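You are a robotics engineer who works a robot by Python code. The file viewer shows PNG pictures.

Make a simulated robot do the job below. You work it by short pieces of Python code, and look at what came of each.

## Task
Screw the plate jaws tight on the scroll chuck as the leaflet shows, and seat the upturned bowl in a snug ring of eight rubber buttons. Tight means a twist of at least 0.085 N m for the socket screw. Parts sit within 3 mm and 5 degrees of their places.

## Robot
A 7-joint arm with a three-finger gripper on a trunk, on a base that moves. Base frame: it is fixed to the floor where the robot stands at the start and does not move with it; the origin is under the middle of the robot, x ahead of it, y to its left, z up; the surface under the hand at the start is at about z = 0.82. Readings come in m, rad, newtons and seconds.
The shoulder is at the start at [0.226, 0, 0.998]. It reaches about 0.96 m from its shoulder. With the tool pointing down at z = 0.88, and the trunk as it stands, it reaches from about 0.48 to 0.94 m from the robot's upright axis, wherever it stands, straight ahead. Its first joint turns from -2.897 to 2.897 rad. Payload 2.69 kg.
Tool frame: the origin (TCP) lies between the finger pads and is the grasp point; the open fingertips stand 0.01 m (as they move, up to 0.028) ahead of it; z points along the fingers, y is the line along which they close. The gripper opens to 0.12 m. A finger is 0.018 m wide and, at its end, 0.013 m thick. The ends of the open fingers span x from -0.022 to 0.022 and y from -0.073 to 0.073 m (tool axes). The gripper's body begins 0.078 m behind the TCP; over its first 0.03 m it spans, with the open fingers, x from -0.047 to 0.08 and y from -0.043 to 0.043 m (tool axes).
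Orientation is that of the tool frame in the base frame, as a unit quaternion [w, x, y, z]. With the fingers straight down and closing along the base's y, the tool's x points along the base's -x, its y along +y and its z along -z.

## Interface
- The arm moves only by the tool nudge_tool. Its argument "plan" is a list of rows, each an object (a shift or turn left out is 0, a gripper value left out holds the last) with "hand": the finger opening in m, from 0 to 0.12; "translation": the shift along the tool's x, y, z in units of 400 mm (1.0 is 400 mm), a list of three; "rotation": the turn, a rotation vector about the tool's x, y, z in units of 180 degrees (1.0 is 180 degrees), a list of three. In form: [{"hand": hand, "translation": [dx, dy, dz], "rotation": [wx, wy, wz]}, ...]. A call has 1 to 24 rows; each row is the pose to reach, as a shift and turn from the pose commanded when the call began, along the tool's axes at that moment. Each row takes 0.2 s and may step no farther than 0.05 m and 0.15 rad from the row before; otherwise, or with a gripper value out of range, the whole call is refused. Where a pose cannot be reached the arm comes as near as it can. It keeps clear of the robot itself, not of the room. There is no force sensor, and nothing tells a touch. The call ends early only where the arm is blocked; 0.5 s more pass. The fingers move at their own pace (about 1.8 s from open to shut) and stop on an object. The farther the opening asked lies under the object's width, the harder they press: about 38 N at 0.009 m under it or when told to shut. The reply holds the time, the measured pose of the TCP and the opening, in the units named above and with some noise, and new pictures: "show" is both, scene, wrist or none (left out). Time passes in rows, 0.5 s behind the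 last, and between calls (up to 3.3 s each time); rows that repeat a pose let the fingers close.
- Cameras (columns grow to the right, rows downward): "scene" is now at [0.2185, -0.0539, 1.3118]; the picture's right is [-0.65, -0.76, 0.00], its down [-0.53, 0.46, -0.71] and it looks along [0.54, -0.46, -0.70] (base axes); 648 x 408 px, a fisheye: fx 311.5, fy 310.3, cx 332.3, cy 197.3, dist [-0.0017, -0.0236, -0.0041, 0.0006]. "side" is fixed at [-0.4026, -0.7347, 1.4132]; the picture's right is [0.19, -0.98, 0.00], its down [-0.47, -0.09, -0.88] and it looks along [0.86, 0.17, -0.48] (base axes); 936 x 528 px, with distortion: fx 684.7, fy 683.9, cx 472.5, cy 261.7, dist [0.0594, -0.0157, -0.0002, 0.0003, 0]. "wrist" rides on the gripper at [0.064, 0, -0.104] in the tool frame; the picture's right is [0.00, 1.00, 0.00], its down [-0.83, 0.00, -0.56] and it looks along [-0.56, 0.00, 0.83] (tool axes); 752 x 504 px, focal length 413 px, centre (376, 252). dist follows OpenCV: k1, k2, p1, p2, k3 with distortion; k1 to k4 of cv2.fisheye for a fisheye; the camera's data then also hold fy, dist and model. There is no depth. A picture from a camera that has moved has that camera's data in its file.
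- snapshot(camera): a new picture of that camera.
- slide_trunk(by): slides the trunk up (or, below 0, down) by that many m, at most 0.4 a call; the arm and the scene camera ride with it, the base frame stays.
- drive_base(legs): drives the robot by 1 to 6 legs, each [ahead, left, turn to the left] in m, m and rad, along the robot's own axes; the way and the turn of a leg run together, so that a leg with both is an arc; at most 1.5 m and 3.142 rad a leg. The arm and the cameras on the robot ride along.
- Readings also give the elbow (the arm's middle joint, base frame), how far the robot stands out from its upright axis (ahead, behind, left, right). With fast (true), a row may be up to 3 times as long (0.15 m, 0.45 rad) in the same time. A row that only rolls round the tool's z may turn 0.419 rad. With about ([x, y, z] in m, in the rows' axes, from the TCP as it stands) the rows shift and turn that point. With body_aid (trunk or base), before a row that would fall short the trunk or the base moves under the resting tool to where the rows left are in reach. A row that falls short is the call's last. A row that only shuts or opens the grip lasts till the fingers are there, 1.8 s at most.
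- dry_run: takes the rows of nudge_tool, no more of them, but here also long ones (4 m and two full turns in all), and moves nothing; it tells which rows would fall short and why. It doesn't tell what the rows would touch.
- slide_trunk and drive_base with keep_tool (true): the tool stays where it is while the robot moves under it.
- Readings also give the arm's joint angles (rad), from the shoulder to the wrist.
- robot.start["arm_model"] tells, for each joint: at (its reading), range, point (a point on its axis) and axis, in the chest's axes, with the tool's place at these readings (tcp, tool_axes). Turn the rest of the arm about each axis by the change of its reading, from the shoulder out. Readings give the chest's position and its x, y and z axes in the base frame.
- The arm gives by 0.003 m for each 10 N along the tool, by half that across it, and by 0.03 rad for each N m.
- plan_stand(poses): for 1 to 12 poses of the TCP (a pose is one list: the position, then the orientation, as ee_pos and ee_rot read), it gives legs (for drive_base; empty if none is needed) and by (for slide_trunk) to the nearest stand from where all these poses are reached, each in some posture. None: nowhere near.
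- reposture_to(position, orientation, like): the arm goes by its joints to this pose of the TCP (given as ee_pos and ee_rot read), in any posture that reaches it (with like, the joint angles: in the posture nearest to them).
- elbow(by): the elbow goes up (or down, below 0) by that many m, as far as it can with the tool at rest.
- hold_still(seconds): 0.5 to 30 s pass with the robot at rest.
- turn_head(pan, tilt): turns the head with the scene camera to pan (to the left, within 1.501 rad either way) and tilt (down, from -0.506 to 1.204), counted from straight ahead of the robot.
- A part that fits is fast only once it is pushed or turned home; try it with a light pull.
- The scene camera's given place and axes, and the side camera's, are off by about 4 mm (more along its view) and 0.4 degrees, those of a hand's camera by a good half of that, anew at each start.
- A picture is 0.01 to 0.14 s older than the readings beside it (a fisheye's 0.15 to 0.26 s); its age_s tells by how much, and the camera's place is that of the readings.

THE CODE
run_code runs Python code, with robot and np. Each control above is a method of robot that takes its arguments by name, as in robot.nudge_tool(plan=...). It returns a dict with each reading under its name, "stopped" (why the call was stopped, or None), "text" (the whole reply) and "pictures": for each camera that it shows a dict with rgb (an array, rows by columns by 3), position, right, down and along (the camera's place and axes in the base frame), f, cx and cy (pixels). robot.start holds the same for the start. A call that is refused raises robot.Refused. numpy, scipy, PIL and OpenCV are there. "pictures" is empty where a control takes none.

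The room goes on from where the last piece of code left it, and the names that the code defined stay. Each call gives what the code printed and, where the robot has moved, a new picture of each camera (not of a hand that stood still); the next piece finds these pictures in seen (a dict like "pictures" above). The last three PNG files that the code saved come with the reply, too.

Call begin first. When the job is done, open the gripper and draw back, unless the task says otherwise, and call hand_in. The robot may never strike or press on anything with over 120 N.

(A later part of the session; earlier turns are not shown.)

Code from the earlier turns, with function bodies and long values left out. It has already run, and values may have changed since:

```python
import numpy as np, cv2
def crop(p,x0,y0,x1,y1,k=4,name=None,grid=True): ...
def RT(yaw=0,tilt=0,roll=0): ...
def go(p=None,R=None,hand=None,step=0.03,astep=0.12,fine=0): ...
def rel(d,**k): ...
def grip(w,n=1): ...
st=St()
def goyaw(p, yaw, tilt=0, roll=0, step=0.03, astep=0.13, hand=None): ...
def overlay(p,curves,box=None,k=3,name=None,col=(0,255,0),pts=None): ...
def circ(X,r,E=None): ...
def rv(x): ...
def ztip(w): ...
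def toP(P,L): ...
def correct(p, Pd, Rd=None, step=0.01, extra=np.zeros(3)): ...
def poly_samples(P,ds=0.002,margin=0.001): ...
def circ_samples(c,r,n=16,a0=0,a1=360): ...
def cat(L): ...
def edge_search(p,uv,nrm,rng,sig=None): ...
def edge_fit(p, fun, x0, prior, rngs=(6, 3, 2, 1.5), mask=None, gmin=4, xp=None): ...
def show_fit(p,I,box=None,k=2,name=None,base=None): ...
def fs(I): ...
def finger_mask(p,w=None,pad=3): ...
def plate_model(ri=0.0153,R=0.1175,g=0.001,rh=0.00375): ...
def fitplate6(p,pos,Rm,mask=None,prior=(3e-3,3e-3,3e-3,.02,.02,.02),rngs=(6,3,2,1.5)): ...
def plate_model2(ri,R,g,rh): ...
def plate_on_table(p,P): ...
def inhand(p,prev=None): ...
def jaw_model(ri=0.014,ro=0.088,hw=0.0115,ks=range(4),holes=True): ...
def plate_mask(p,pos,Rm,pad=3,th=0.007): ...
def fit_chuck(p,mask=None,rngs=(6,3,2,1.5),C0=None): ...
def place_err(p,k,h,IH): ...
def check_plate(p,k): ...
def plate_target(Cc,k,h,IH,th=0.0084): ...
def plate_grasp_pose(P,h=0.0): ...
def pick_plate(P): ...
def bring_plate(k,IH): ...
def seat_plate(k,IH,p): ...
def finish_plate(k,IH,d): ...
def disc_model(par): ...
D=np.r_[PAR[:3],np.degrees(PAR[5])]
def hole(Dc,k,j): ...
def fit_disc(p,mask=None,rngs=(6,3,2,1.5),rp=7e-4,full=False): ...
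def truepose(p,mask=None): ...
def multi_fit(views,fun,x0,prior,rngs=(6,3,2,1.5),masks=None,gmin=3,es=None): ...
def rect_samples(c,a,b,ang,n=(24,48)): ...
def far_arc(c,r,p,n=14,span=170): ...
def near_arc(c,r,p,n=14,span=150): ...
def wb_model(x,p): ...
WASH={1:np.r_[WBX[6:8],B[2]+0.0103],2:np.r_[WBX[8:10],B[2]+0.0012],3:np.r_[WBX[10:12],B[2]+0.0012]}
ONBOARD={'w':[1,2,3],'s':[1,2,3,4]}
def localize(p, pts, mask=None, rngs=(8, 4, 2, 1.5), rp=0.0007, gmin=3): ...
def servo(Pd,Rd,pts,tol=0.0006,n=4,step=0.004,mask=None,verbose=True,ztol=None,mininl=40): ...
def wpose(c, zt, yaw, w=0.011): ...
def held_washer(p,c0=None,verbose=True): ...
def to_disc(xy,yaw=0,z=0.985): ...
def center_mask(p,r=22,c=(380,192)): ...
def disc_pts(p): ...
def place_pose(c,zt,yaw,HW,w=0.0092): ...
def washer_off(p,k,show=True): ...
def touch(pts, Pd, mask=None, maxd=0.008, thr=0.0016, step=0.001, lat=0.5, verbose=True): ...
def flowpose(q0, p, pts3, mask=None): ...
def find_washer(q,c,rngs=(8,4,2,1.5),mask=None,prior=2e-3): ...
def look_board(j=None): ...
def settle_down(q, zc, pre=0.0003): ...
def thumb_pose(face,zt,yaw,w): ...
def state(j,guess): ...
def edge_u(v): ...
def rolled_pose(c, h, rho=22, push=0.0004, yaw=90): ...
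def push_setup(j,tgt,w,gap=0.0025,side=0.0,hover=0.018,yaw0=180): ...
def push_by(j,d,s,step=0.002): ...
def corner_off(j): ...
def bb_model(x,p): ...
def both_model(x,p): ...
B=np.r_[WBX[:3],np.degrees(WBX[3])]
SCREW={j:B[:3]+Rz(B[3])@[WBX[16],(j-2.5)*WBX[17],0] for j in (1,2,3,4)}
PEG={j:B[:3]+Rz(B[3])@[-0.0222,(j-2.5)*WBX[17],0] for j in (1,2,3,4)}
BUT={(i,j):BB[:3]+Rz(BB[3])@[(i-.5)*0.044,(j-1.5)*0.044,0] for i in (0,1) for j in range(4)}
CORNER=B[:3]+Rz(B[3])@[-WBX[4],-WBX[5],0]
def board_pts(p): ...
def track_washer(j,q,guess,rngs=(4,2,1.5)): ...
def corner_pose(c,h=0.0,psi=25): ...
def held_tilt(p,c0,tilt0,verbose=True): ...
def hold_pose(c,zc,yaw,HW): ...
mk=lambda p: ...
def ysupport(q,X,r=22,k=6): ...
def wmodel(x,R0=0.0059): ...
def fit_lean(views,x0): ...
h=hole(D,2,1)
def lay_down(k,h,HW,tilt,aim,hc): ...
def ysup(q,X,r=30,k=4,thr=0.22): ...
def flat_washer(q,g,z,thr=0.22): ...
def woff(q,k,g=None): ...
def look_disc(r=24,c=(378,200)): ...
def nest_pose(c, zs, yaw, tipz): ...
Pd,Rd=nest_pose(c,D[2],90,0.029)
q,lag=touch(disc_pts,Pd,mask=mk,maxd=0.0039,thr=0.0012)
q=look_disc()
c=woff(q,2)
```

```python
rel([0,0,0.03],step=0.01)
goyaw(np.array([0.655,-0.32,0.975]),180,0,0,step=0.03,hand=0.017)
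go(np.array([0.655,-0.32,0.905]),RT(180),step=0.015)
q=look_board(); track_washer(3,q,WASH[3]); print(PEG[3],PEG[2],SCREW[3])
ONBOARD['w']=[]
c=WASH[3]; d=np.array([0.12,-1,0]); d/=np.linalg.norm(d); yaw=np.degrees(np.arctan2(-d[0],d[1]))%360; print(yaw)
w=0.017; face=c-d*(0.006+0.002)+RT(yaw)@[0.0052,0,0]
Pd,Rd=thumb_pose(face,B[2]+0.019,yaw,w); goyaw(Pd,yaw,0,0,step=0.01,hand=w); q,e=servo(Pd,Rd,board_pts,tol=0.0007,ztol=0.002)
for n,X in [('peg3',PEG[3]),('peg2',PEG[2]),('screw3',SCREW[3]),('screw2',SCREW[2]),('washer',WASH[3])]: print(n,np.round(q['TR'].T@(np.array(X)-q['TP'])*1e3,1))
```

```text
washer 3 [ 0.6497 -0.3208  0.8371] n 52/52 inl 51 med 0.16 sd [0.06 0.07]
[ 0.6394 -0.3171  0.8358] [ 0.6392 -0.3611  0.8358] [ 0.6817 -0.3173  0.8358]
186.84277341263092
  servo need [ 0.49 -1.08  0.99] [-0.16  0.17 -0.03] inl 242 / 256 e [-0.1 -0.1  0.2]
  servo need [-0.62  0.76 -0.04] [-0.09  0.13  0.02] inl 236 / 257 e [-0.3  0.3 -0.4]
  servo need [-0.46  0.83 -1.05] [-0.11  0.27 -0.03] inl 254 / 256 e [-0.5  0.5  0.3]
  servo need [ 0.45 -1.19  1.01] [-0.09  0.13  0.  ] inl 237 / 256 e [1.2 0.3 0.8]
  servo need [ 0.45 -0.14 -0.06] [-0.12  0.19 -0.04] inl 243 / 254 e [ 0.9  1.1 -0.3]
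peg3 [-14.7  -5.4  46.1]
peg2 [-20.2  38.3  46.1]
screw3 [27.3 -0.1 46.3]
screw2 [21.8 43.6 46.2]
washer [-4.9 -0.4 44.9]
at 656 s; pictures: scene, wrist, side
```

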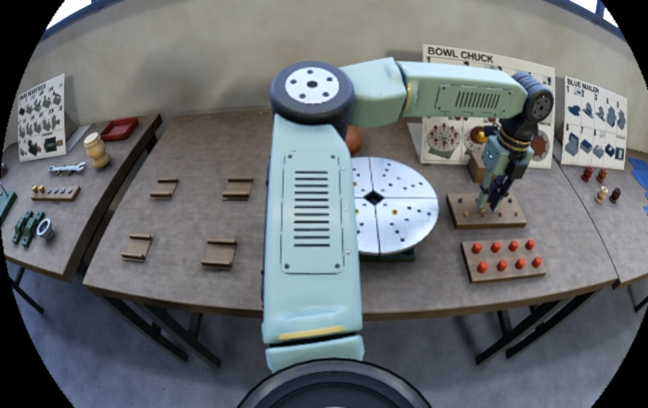

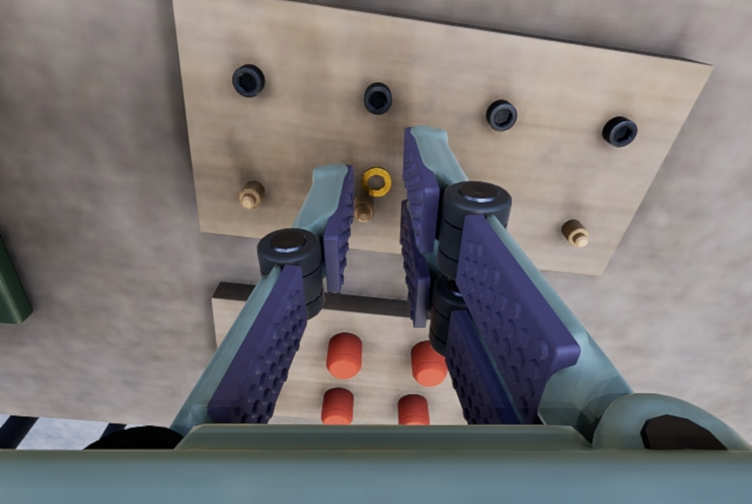

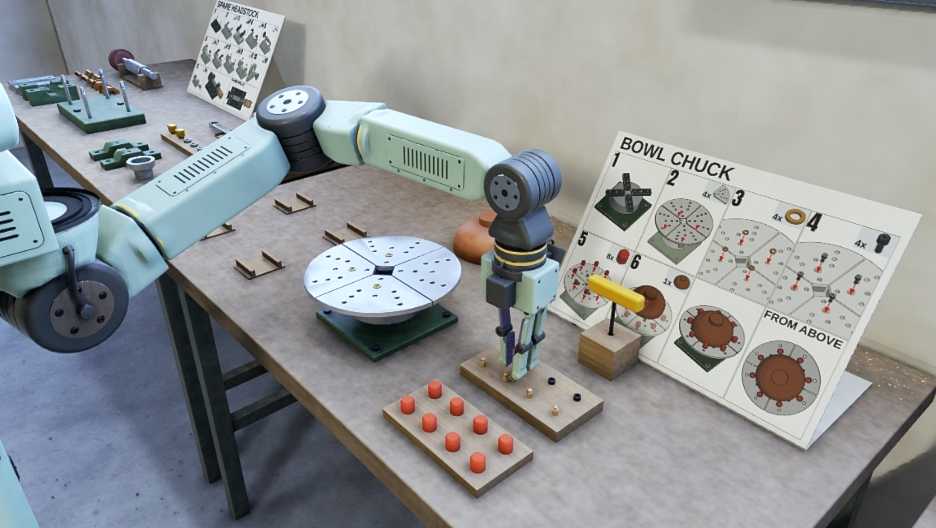

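```python
rel([0,0,-0.013],step=0.003); q=look_board(); print('peg3',np.round(q['TR'].T@(np.array(PEG[3])-q['TP'])*1e3,1))
settle_down(q,B[2]+0.0014+ztip(w),pre=0.0007)
q,f=state(3,WASH[3]); LASTF=[f]
q,f=push_by(3,d,0.005); q,f=push_by(3,d,0.006)
for n,X in [('peg3',PEG[3]),('peg2',PEG[2]),('screw3',SCREW[3]),('screw2',SCREW[2]),('washer',WASH[3])]: print(n,np.round(q['TR'].T@(np.array(X)-q['TP'])*1e3,1))
crop(q,290,100,480,300,4,'w.png')
```

```text
peg3 [-14.8  -5.5  34.3]
w 0.0169 face [ 0.6538 -0.3132] tip above board 2.59
washer 3 [ 0.6496 -0.3208  0.8371] n 52/52 inl 44 med 0.39 sd [0.07 0.06]
w 0.0163 face [ 0.6542 -0.3173] tip above board 2.65
washer 3 [ 0.6498 -0.3237  0.8371] n 47/47 inl 36 med 0.37 sd [0.07 0.06]
w 0.0169 face [ 0.6555 -0.3228] tip above board 2.51
washer 3 [ 0.6511 -0.3293  0.8371] n 49/49 inl 40 med 0.36 sd [0.07 0.06]
peg3 [-15.4 -16.1  29.7]
peg2 [-20.9  27.6  29.4]
screw3 [ 26.5 -10.9  29.8]
screw2 [21.1 32.8 29.5]
washer [-5.3 -2.6 28.3]
at 663 s; pictures: scene, wrist, side, w.png
```

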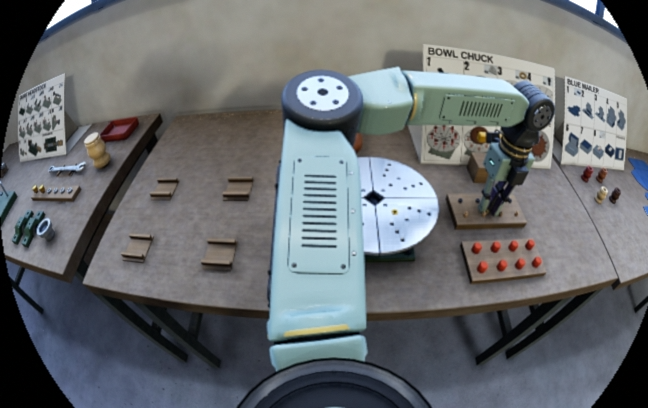

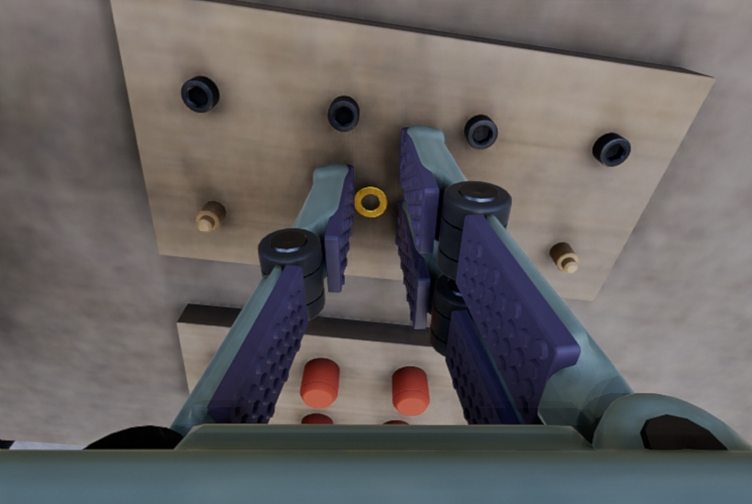

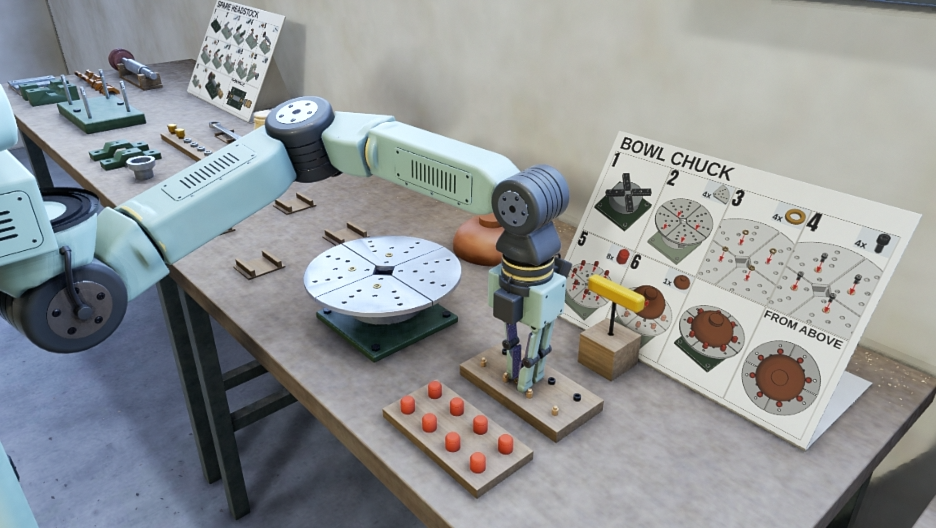

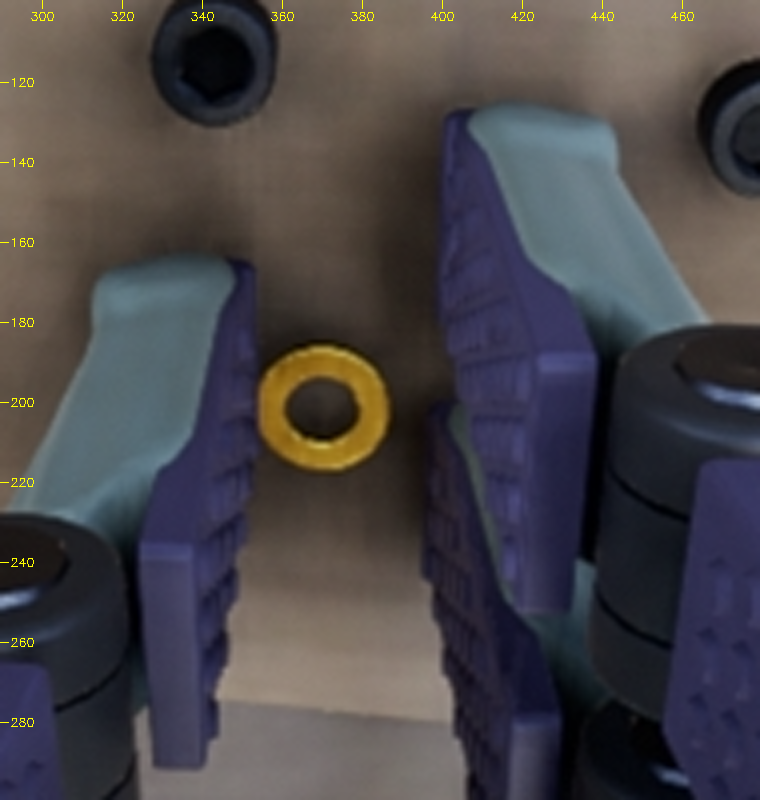

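```python
rel(-d*0.001+[0,0,0.002],step=0.001); rel([0,0,0.020],step=0.005)
q=look_board(); track_washer(3,q,WASH[3])
c=WASH[3]; tgt=np.array([edge_u(-0.339)+0.0055,-0.339]); d=np.r_[tgt-c[:2],0]; L=np.linalg.norm(d); d/=L; yaw=np.degrees(np.arctan2(-d[0],d[1]))%360; print(tgt,yaw,L)
w=0.037; face=c-d*(0.006+0.002)+RT(yaw)@[0.001,0,0]
Pd,Rd=thumb_pose(face,B[2]+0.020,yaw,w); goyaw(Pd,yaw,0,0,step=0.01,hand=w); q,e=servo(Pd,Rd,board_pts,tol=0.0008,ztol=0.002,n=2)
def rels(q):
    for n,X in [('peg3',PEG[3]),('peg2',PEG[2]),('peg1',PEG[1]),('screw3',SCREW[3]),('screw2',SCREW[2]),('washer',WASH[3]),('but',BUT[max(BUT)])]: print(n,np.round(q['TR'].T@(np.array(X)-q['TP'])*1e3,1),end='; ')
rels(q)
```

```text
washer 3 [ 0.651  -0.3294  0.8371] n 49/49 inl 47 med 0.18 sd [0.06 0.06]
[ 0.622 -0.339] 108.25444761083763 0.030534285840839795
  servo need [ 0.46 -0.07 -0.06] [-0.27  0.3   0.02] inl 178 / 186 e [-1.   0.8  0.2]
peg3 [-16.   -3.7  48.1]; peg2 [25.7 10.3 47.9]; peg1 [67.5 24.3 47.7]; screw3 [ -2.6 -43.8  48.3]; screw2 [ 39.1 -29.8  48.1]; washer [ -0.7 -10.8  46.8]; but [-85.1  64.   51.9];
at 669 s; pictures: scene, wrist, side
```

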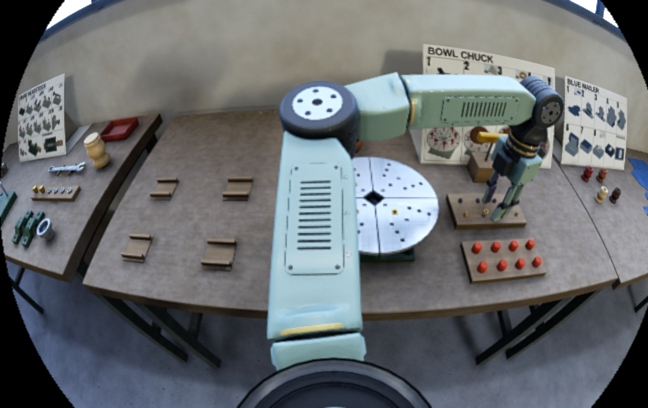

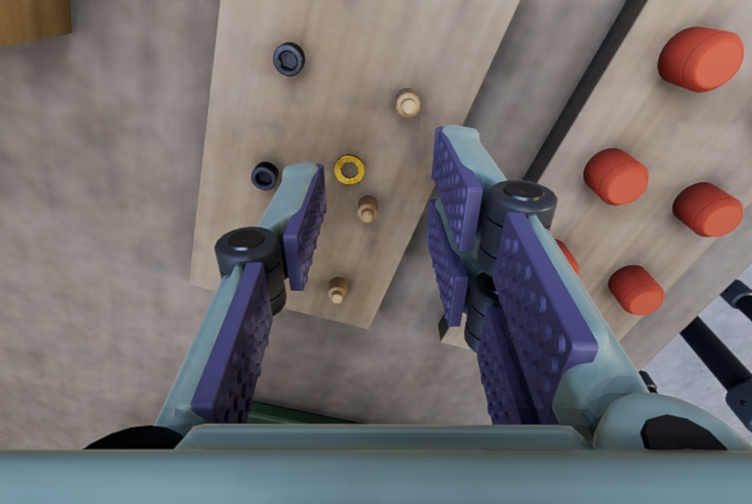

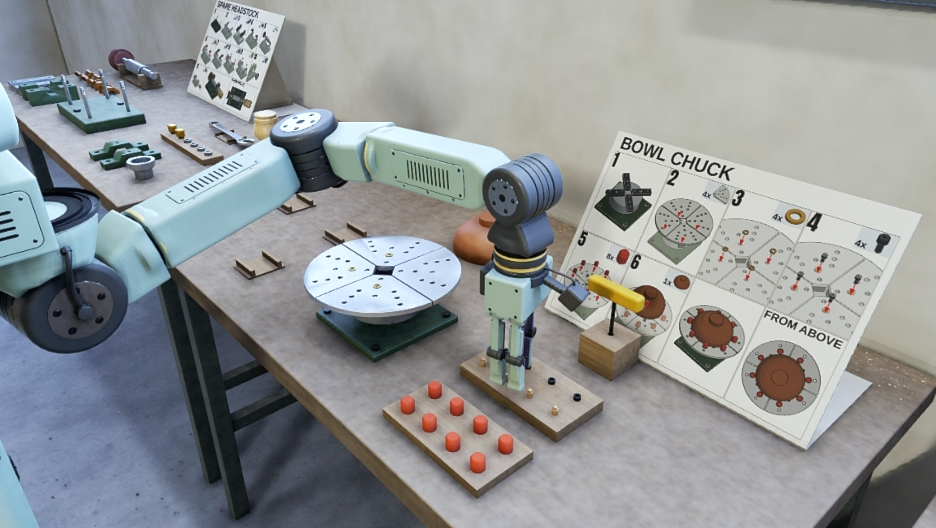

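```python
rel([0,0,-0.014],step=0.004); q=look_board()
settle_down(q,B[2]+0.0014+ztip(w),pre=0.0005)
q,f=state(3,WASH[3]); LASTF=[f]
for s in [0.006,0.009,0.009]:
    q,f=push_by(3,d,s); print('  from edge %.1f'%((WASH[3][0]-edge_u(WASH[3][1]))*1e3),'behind %.1f'%((WASH[3]-np.r_[f[:2],WASH[3][2]])@d*1e3))
rels(q)
crop(q,270,100,480,300,4,'w.png')
```

```text
w 0.037 face [ 0.6584 -0.3269] tip above board 2.59
washer 3 [ 0.6513 -0.3293  0.8371] n 52/52 inl 52 med 0.16 sd [0.05 0.05]
w 0.037 face [ 0.6539 -0.3288] tip above board 2.38
washer 3 [ 0.6483 -0.3301  0.8371] n 48/48 inl 47 med 0.14 sd [0.05 0.05]
  from edge 31.8 behind 5.7
w 0.0372 face [ 0.646  -0.3318] tip above board 2.22
washer 3 [ 0.6406 -0.3327  0.8371] n 49/49 inl 49 med 0.20 sd [0.05 0.05]
  from edge 24.1 behind 5.4
w 0.0372 face [ 0.6378 -0.3346] tip above board 2.19
washer 3 [ 0.6323 -0.3347  0.8371] n 48/48 inl 48 med 0.18 sd [0.05 0.05]
  from edge 15.8 behind 5.2
peg3 [-16.2 -25.5  30.4]; peg2 [ 25.5 -11.5  30.3]; peg1 [67.2  2.6 30.2]; screw3 [ -2.7 -65.6  30.9]; screw2 [ 39.  -51.6  30.8]; washer [ -1.7 -13.3  29. ]; but [-85.4  42.1  33.6];
at 678 s; pictures: scene, wrist, side, w.png
```

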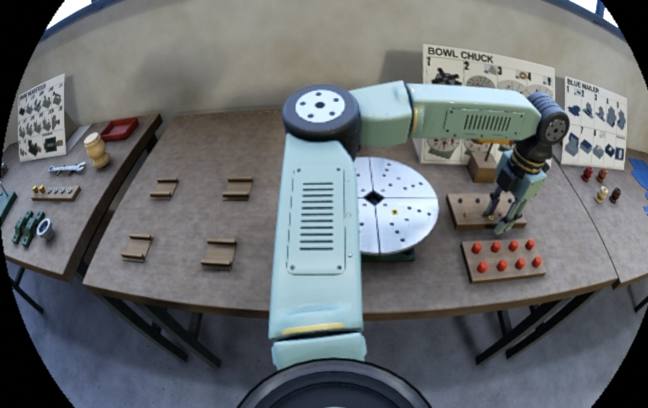

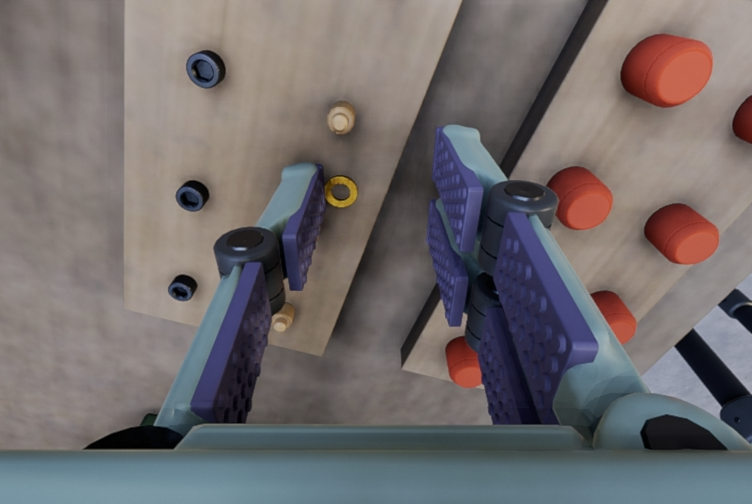

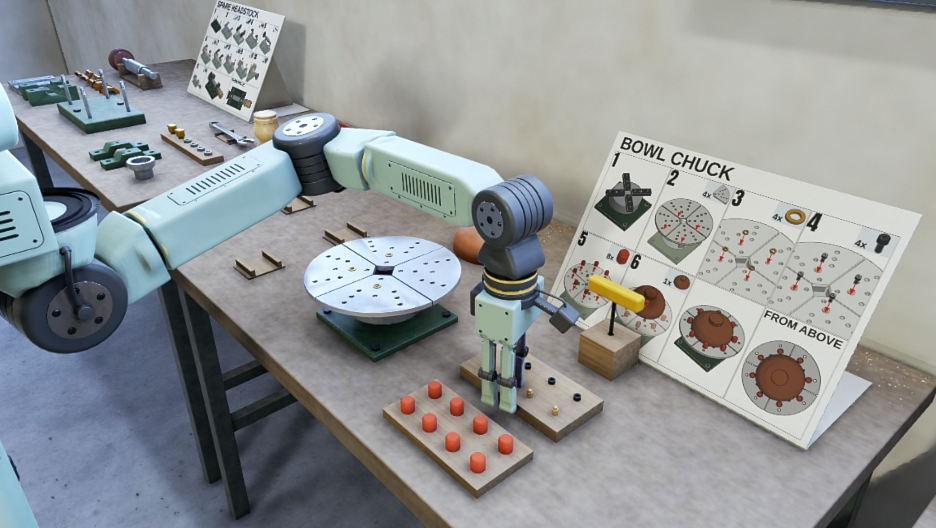

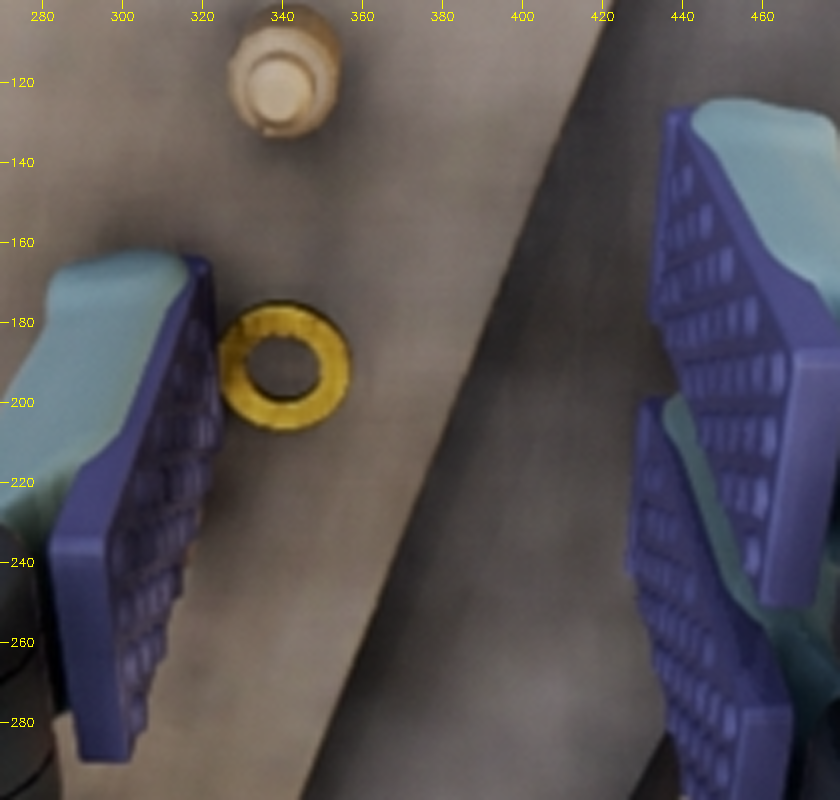

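```python
print(sorted([tuple(np.round(q['TR'].T@(np.array(X)-q['TP'])*1e3,0)[:2]) for X in BUT.values()],key=lambda t:abs(t[0]))[:3])
for s in [0.004,0.004]:
    q,f=push_by(3,d,s); print('  from edge %.1f'%((WASH[3][0]-edge_u(WASH[3][1]))*1e3),'behind %.1f'%((WASH[3]-np.r_[f[:2],WASH[3][2]])@d*1e3))
rel([0,0,0.003],step=0.001); rel([0,0,0.020],step=0.005)
q=look_board(); track_washer(3,q,WASH[3]); print(corner_off(3))
```

```text
[(np.float64(-2.0), np.float64(70.0)), (np.float64(-16.0), np.float64(112.0)), (np.float64(26.0), np.float64(126.0))]
w 0.0372 face [ 0.6332 -0.3358] tip above board 2.23
washer 3 [ 0.6272 -0.3351  0.8371] n 48/48 inl 48 med 0.18 sd [0.06 0.05]
  from edge 10.8 behind 5.4
w 0.0372 face [ 0.6283 -0.3374] tip above board 2.29
washer 3 [ 0.6224 -0.337   0.8371] n 49/49 inl 47 med 0.18 sd [0.05 0.05]
  from edge 6.0 behind 5.4
washer 3 [ 0.6217 -0.3376  0.8371] n 52/52 inl 50 med 0.18 sd [0.05 0.06]
[ 5.2234 91.4034]
at 683 s; pictures: scene, wrist, side
```

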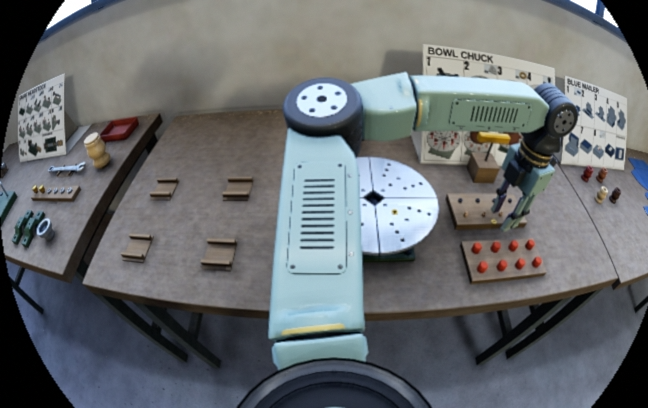

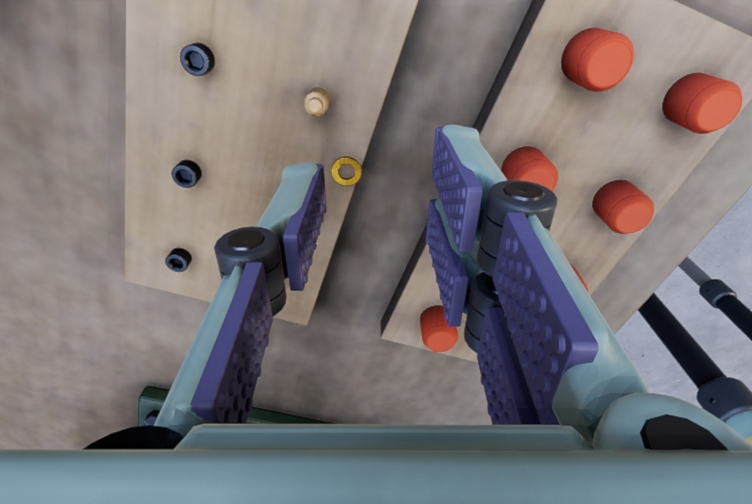

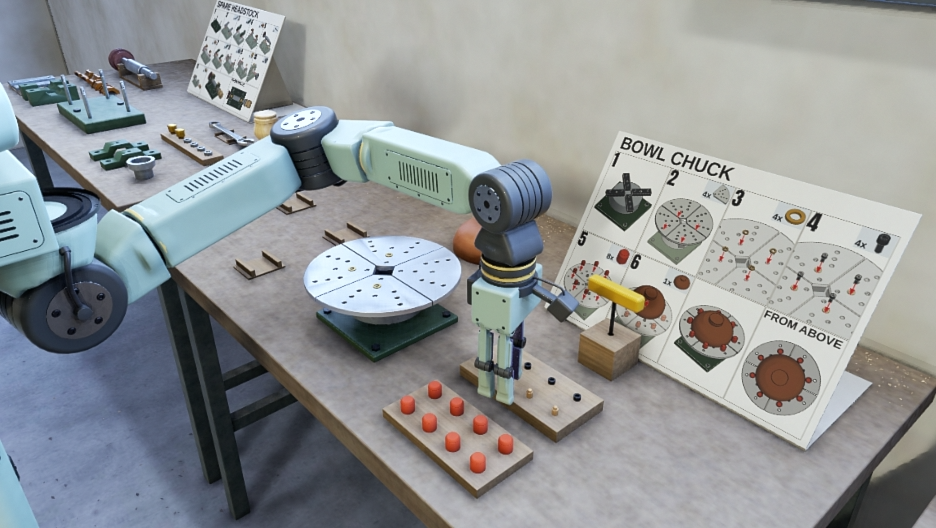

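```python
c=WASH[3]; tgt=CORNER[:2]+[0.0065,0.012]; d=np.r_[tgt-c[:2],0]; L=np.linalg.norm(d); d/=L; yaw=np.degrees(np.arctan2(-d[0],d[1]))%360; print(tgt,yaw,L)
w=0.090; print(ztip(w)); face=c-d*(0.006+0.0025)+RT(yaw)@[0.0,0,0]
Pd,Rd=thumb_pose(face,B[2]+0.022,yaw,w); goyaw(np.r_[Pd[:2],st.cp[2]+0.005],yaw,0,0,step=0.01); grip(w); go(Pd,Rd,step=0.004); q,e=servo(Pd,Rd,board_pts,tol=0.0008,ztol=0.002,n=2)
rels(q)
```

```text
[ 0.6225 -0.417 ] 180.61448969450416 0.079382667710032
0.021386235242950462
  servo need [-0.41 -0.88  0.21] [-0.05  0.1   0.03] inl 197 / 218 e [0.6 0.2 0.2]
  servo need [-0.13 -0.72  0.57] [-0.05  0.08  0.05] inl 200 / 219 e [ 0.3 -0.  -0.3]
peg3 [ 17.6 -56.3  42.9]; peg2 [ 17.  -12.3  42.8]; peg1 [16.4 31.7 42.8]; screw3 [ 60.  -55.7  42.9]; screw2 [ 59.3 -11.7  42.9]; washer [ -0.2 -35.9  41.5]; but [ -67.8 -101.6   46.8];
at 689 s; pictures: scene, wrist, side
```

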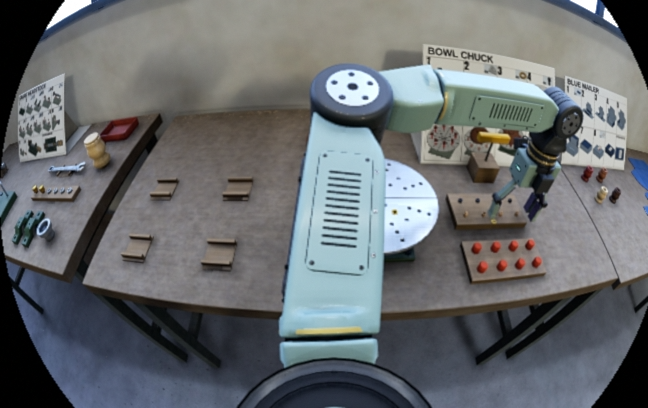

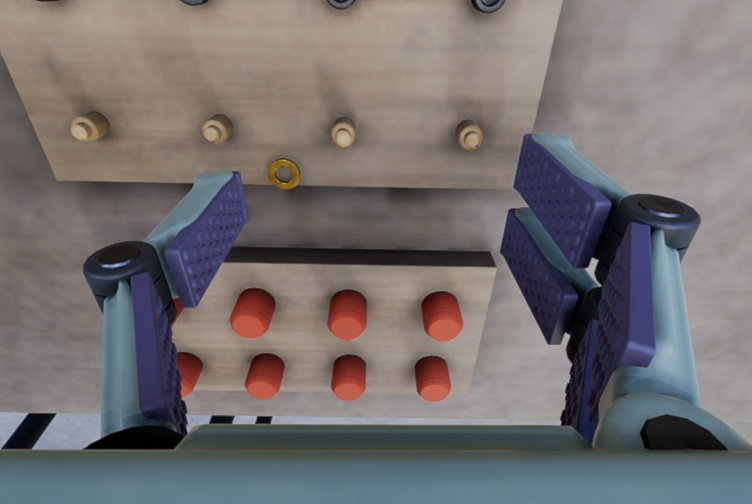

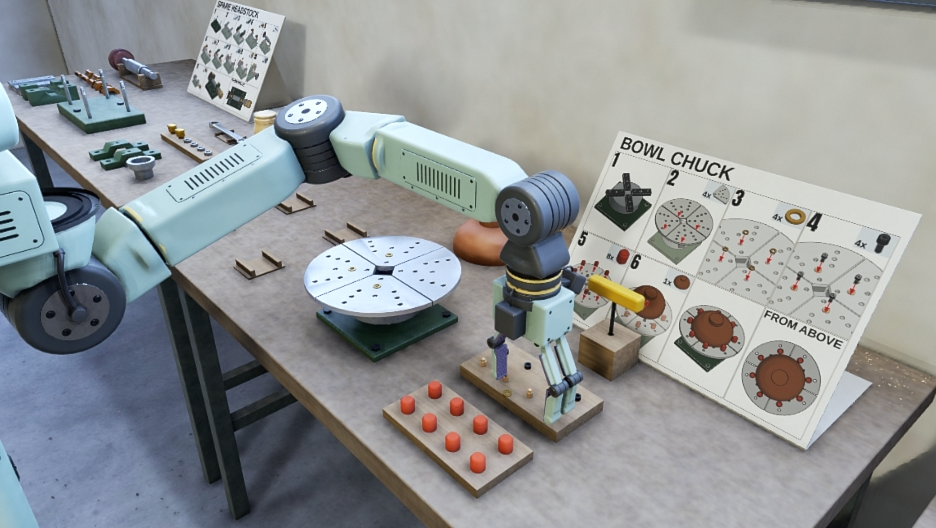

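```python
rel([0,0,-0.015],step=0.004); q=look_board()
settle_down(q,B[2]+0.0014+ztip(w),pre=0.0005)
q,f=state(3,WASH[3]); LASTF=[f]
def rep(): print('  corner_off',np.round(corner_off(3),1),'behind %.1f'%((WASH[3]-np.r_[f[:2],WASH[3][2]])@d*1e3),'x in tool %.1f'%((q['TR'].T@(WASH[3]-q['TP']))[0]*1e3))
for s in [0.005,0.005,0.006]:
    q,f=push_by(3,d,s); rep()
    if corner_off(3)[0]<3.5: break
crop(q,200,100,400,300,4,'w.png')
```

```text
w 0.0902 face [ 0.6206 -0.3304] tip above board 1.46
washer 3 [ 0.6214 -0.3381  0.8371] n 52/52 inl 44 med 0.27 sd [0.06 0.06]
w 0.0902 face [ 0.6214 -0.3352] tip above board 1.49
washer 3 [ 0.6214 -0.3413  0.8371] n 52/52 inl 42 med 0.29 sd [0.06 0.06]
  corner_off [ 5.  87.7] behind 6.1 x in tool -0.1
w 0.0902 face [ 0.6204 -0.3404] tip above board 1.27
washer 3 [ 0.6209 -0.3461  0.8371] n 48/48 inl 45 med 0.24 sd [0.06 0.06]
  corner_off [ 4.4 82.9] behind 5.7 x in tool 0.4
w 0.0902 face [ 0.6207 -0.3458] tip above board 1.79
washer 3 [ 0.6211 -0.3511  0.8371] n 48/48 inl 44 med 0.29 sd [0.06 0.06]
  corner_off [ 4.7 77.9] behind 5.3 x in tool 0.4
at 697 s; pictures: scene, wrist, side, w.png
```

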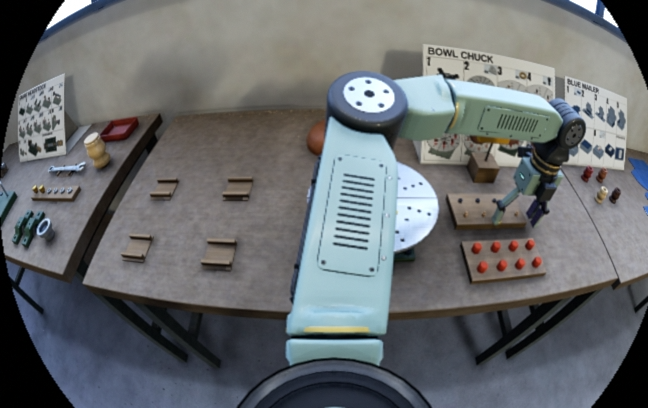

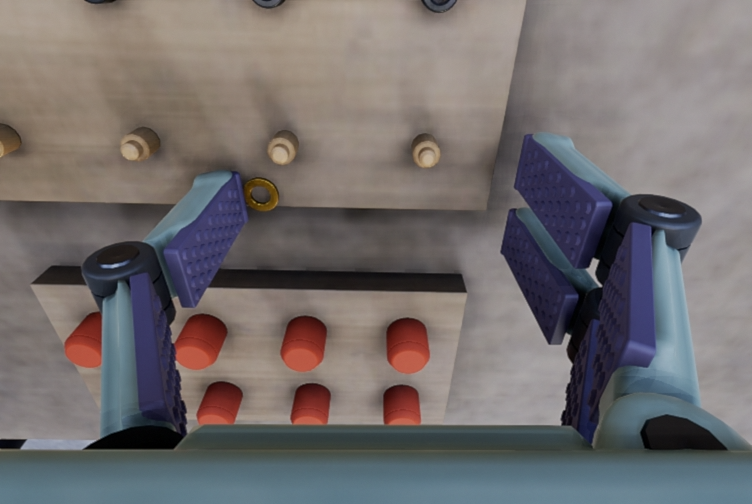

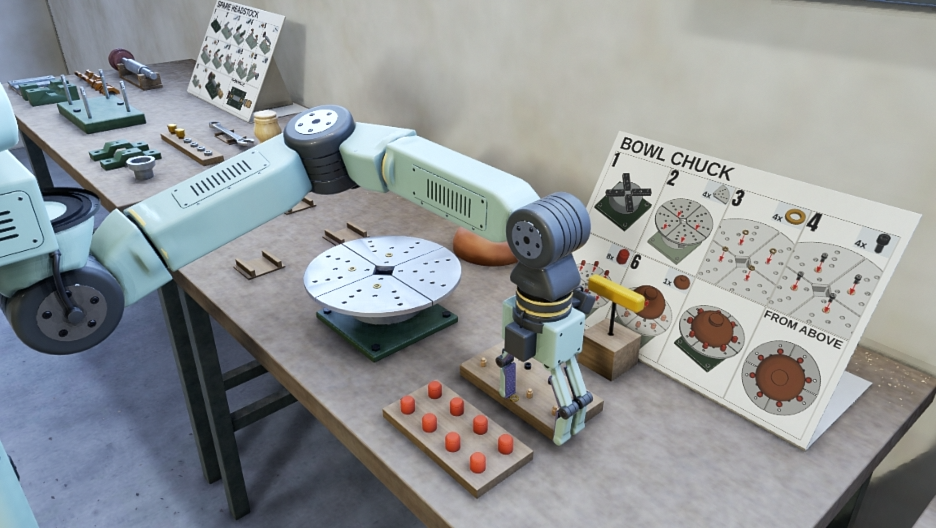

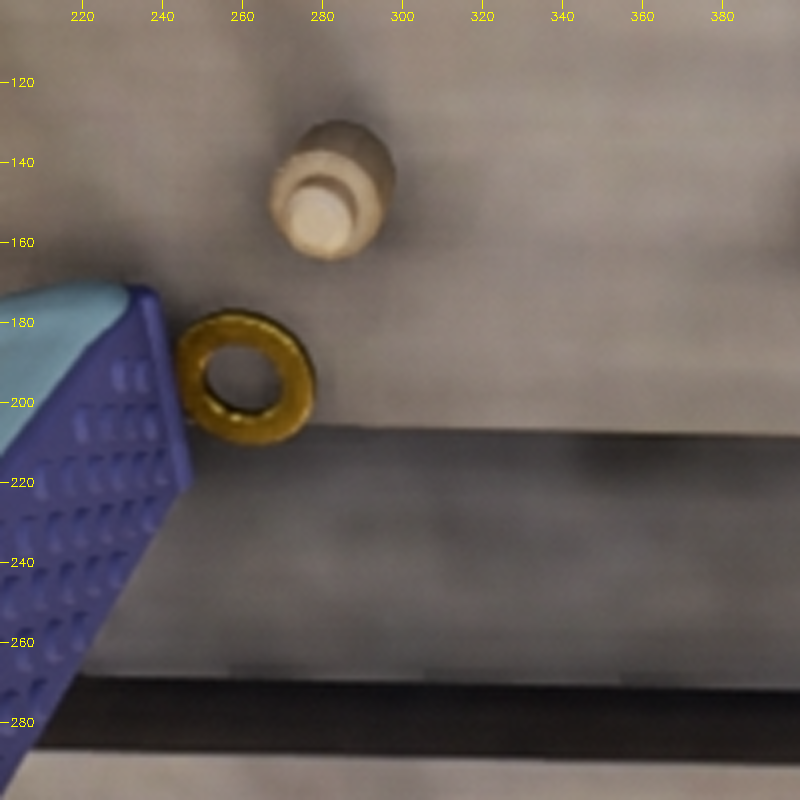

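```python
for i in range(12):
    co=corner_off(3); s=min(0.007,(co[1]-13)*1e-3)
    if s<0.002: break
    dd=np.array([np.clip((6.0-co[0])*0.6,-1,1)*1e-3,-s,0]); S=np.linalg.norm(dd)
    q,f=push_by(3,dd/S,S); rep()
    beh=(WASH[3]-np.r_[f[:2],WASH[3][2]])@d*1e3
    if corner_off(3)[0]<3.5 or beh<4.2 or abs((q['TR'].T@(WASH[3]-q['TP']))[0])>0.004: break
crop(q,200,100,400,300,4,'w.png')
```

```text
w 0.0902 face [ 0.6219 -0.3524] tip above board 2.27
washer 3 [ 0.6222 -0.3574  0.8371] n 47/48 inl 40 med 0.30 sd [0.06 0.06]
  corner_off [ 5.8 71.6] behind 5.0 x in tool 0.3
w 0.0902 face [ 0.6225 -0.3596] tip above board 1.24
washer 3 [ 0.6225 -0.3655  0.8371] n 51/51 inl 46 med 0.25 sd [0.05 0.05]
  corner_off [ 6.2 63.5] behind 5.9 x in tool -0.1
w 0.0902 face [ 0.6216 -0.3662] tip above board 1.62
washer 3 [ 0.6215 -0.3712  0.8371] n 47/47 inl 41 med 0.30 sd [0.06 0.06]
  corner_off [ 5.2 57.8] behind 5.0 x in tool -0.2
w 0.0902 face [ 0.6221 -0.3739] tip above board 1.81
washer 3 [ 0.6221 -0.3785  0.8371] n 46/46 inl 38 med 0.31 sd [0.06 0.06]
  corner_off [ 5.8 50.5] behind 4.7 x in tool -0.1
w 0.0902 face [ 0.6224 -0.3805] tip above board 1.76
washer 3 [ 0.6224 -0.385   0.8371] n 46/46 inl 36 med 0.32 sd [0.06 0.06]
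  corner_off [ 6.2 44. ] behind 4.6 x in tool -0.1
w 0.0902 face [ 0.6212 -0.3877] tip above board 1.58
washer 3 [ 0.6214 -0.3922  0.8371] n 45/45 inl 39 med 0.28 sd [0.06 0.06]
  corner_off [ 5.2 36.8] behind 4.5 x in tool 0.1
w 0.09 face [ 0.6216 -0.3938] tip above board 2.14
washer 3 [ 0.6216 -0.3983  0.8371] n 45/45 inl 41 med 0.26 sd [0.06 0.06]
  corner_off [ 5.4 30.7] behind 4.4 x in tool -0.1
w 0.0905 face [ 0.6226 -0.4012] tip above board 1.81
washer 3 [ 0.6227 -0.4056  0.8371] n 45/45 inl 43 med 0.23 sd [0.06 0.06]
  corner_off [ 6.6 23.4] behind 4.4 x in tool 0.0
w 0.0905 face [ 0.6234 -0.4086] tip above board 2.29
washer 3 [ 0.6233 -0.4129  0.8371] n 45/45 inl 42 med 0.29 sd [0.06 0.06]
  corner_off [ 7.2 16.1] behind 4.4 x in tool -0.2
w 0.0905 face [ 0.6218 -0.4116] tip above board 1.85
washer 3 [ 0.6219 -0.4161  0.8371] n 45/45 inl 38 med 0.27 sd [0.06 0.06]
  corner_off [ 5.8 12.9] behind 4.5 x in tool 0.0
at 715 s; pictures: scene, wrist, side, w.png
```

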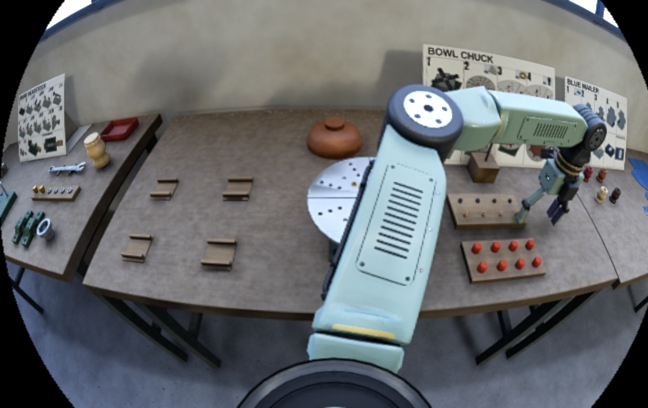

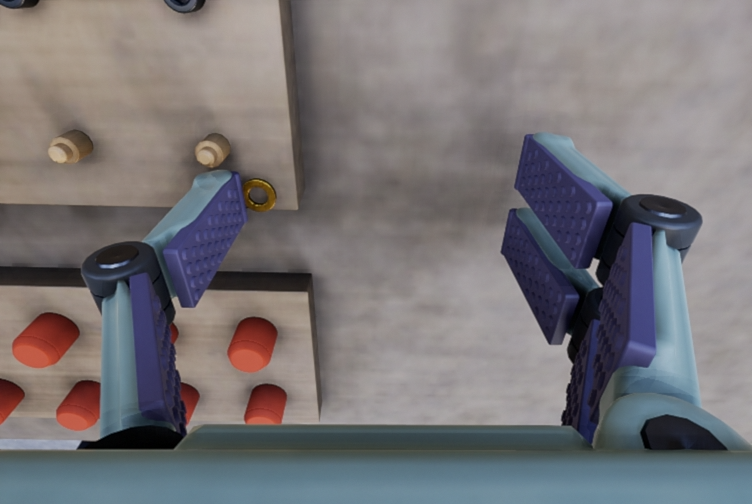

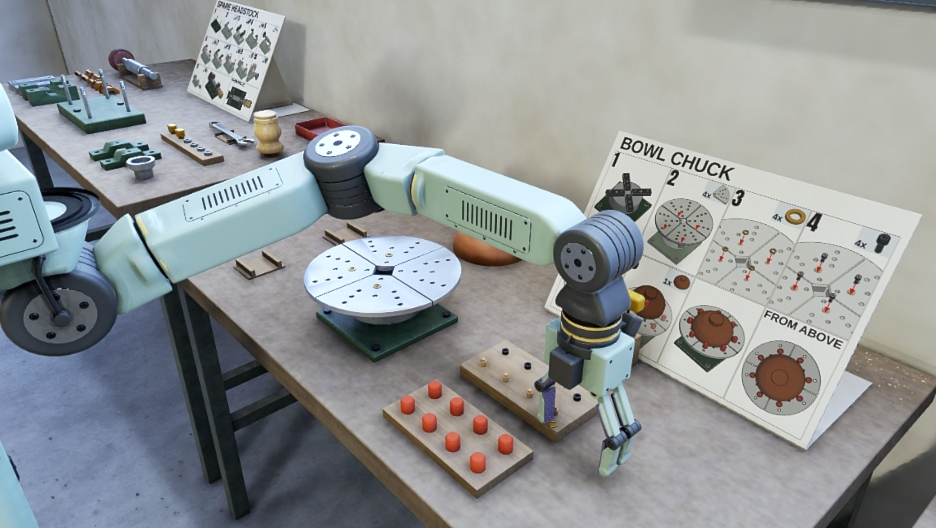

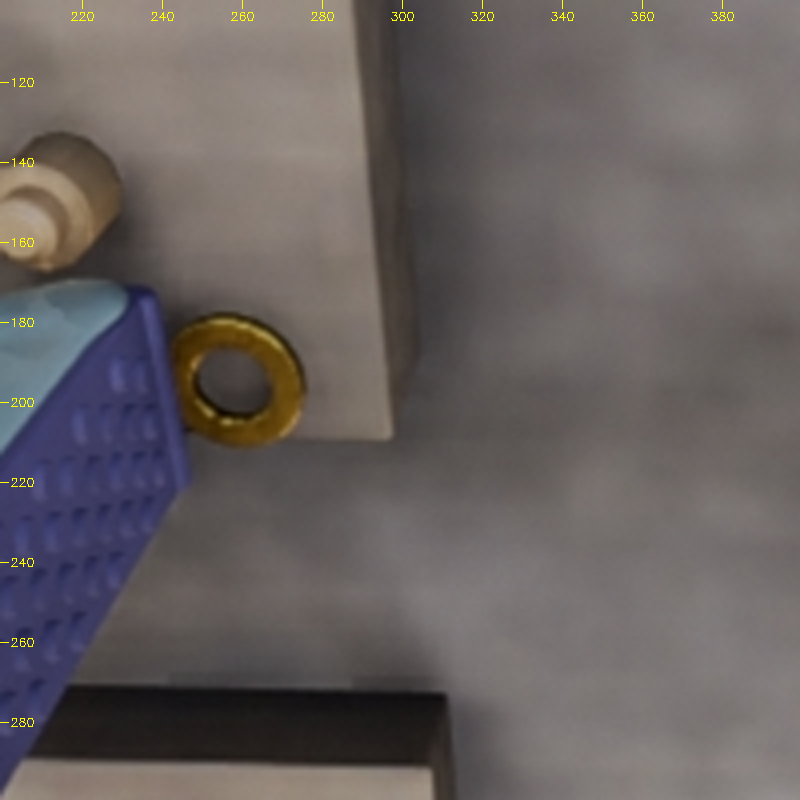

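```python
for i in range(12):
    co=corner_off(3); e=np.array([3.4,3.9])-co
    if e[1]>-0.6: break
    s=min(0.002 if e[1]<-3.5 else 0.001,-e[1]*1e-3)
    du=np.clip(e[0]*0.5,-0.8,0.8)*1e-3 if abs(e[0])>0.4 else 0
    dd=np.array([du,-s,0]); S=np.linalg.norm(dd)
    q,f=push_by(3,dd/S,S,step=0.001); rep()
    if corner_off(3)[0]<2.4: break
crop(q,200,100,400,300,4,'w.png')
```

```text
w 0.0905 face [ 0.6207 -0.4132] tip above board 2.11
washer 3 [ 0.6208 -0.4176  0.8371] n 45/45 inl 38 med 0.29 sd [0.06 0.06]
  corner_off [ 4.7 11.4] behind 4.4 x in tool -0.0
w 0.0905 face [ 0.6196 -0.4149] tip above board 1.93
washer 3 [ 0.6197 -0.4195  0.8371] n 45/45 inl 38 med 0.31 sd [0.06 0.07]
  corner_off [3.6 9.5] behind 4.6 x in tool 0.1
w 0.0905 face [ 0.6198 -0.4179] tip above board 1.73
washer 3 [ 0.62   -0.4224  0.8371] n 45/45 inl 40 med 0.27 sd [0.06 0.06]
  corner_off [3.9 6.6] behind 4.5 x in tool 0.2
w 0.0905 face [ 0.6198 -0.418 ] tip above board 1.76
washer 3 [ 0.6199 -0.4226  0.8371] n 45/45 inl 39 med 0.29 sd [0.06 0.07]
  corner_off [3.9 6.4] behind 4.6 x in tool 0.1
w 0.0905 face [ 0.6197 -0.4189] tip above board 1.81
washer 3 [ 0.6198 -0.4233  0.8371] n 45/45 inl 41 med 0.23 sd [0.06 0.06]
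  corner_off [3.8 5.7] behind 4.4 x in tool 0.1
w 0.0905 face [ 0.6199 -0.4199] tip above board 1.80
washer 3 [ 0.6201 -0.4244  0.8371] n 45/45 inl 40 med 0.29 sd [0.06 0.06]
  corner_off [4.  4.6] behind 4.5 x in tool 0.1
w 0.0905 face [ 0.6199 -0.4205] tip above board 1.78
washer 3 [ 0.6201 -0.4249  0.8371] n 45/45 inl 39 med 0.27 sd [0.06 0.06]
  corner_off [4. 4.] behind 4.5 x in tool 0.1
at 723 s; pictures: scene, wrist, side, w.png
```

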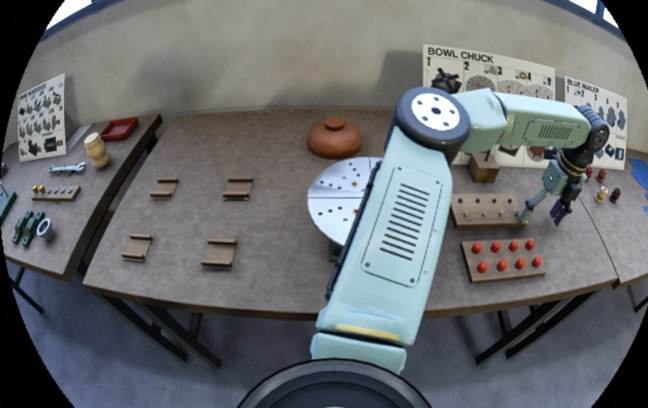

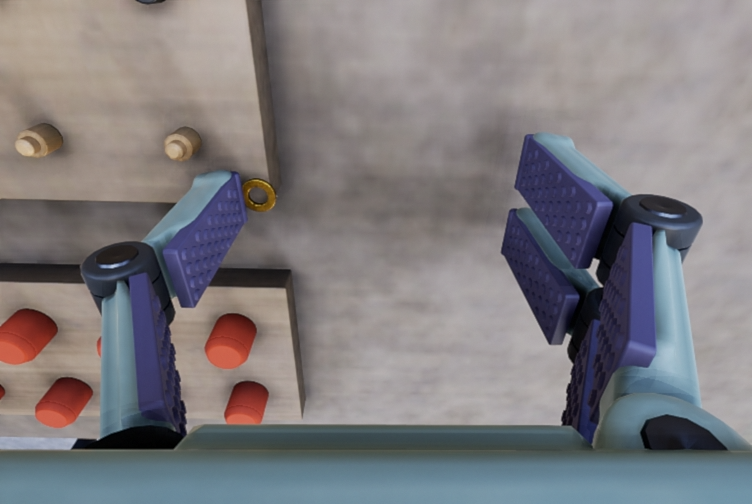

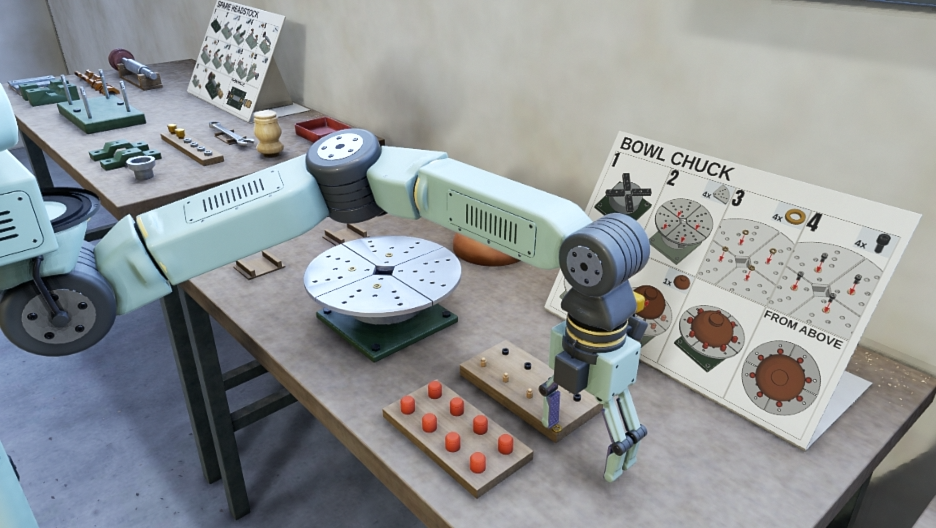

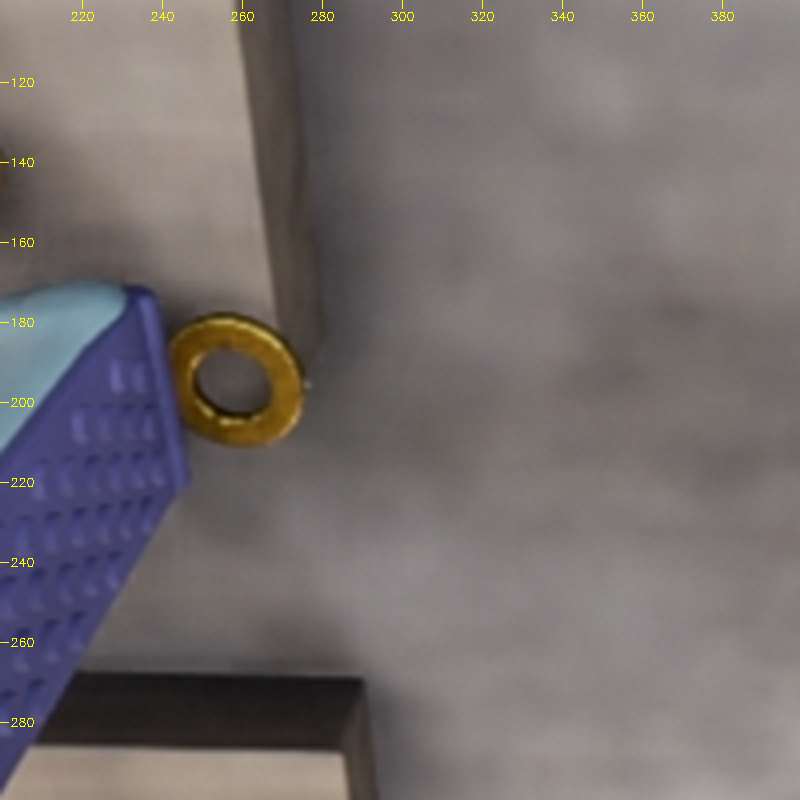

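```python
print('cmd-real',np.round((st.cp-q['TP'])*1e3,2))
for i in range(3):
    rel([0,0,0.001],step=0.001); q,f=state(3,WASH[3]); rep(); print('cmd-real',np.round((st.cp-q['TP'])*1e3,2))
    if corner_off(3).min()<2.8: break
crop(q,200,100,400,300,4,'w.png')
```

```text
cmd-real [ 0.3  -1.02 -0.44]
w 0.0901 face [ 0.6199 -0.4214] tip above board 2.13
washer 3 [ 0.62   -0.4259  0.8371] n 46/46 inl 39 med 0.26 sd [0.06 0.06]
  corner_off [3.9 3.1] behind 4.5 x in tool -0.0
cmd-real [ 0.32 -0.25  0.1 ]
w 0.0901 face [ 0.6198 -0.4213] tip above board 2.47
washer 3 [ 0.6199 -0.4261  0.8371] n 46/46 inl 40 med 0.30 sd [0.06 0.06]
  corner_off [3.8 2.9] behind 4.7 x in tool -0.0
cmd-real [ 0.47 -0.35  0.77]
w 0.0895 face [ 0.6194 -0.4215] tip above board 2.43
washer 3 [ 0.6197 -0.4262  0.8371] n 46/46 inl 40 med 0.27 sd [0.06 0.06]
  corner_off [3.6 2.8] behind 4.7 x in tool 0.2
cmd-real [ 0.82 -0.48  1.65]
at 726 s; pictures: scene, wrist, side, w.png
```

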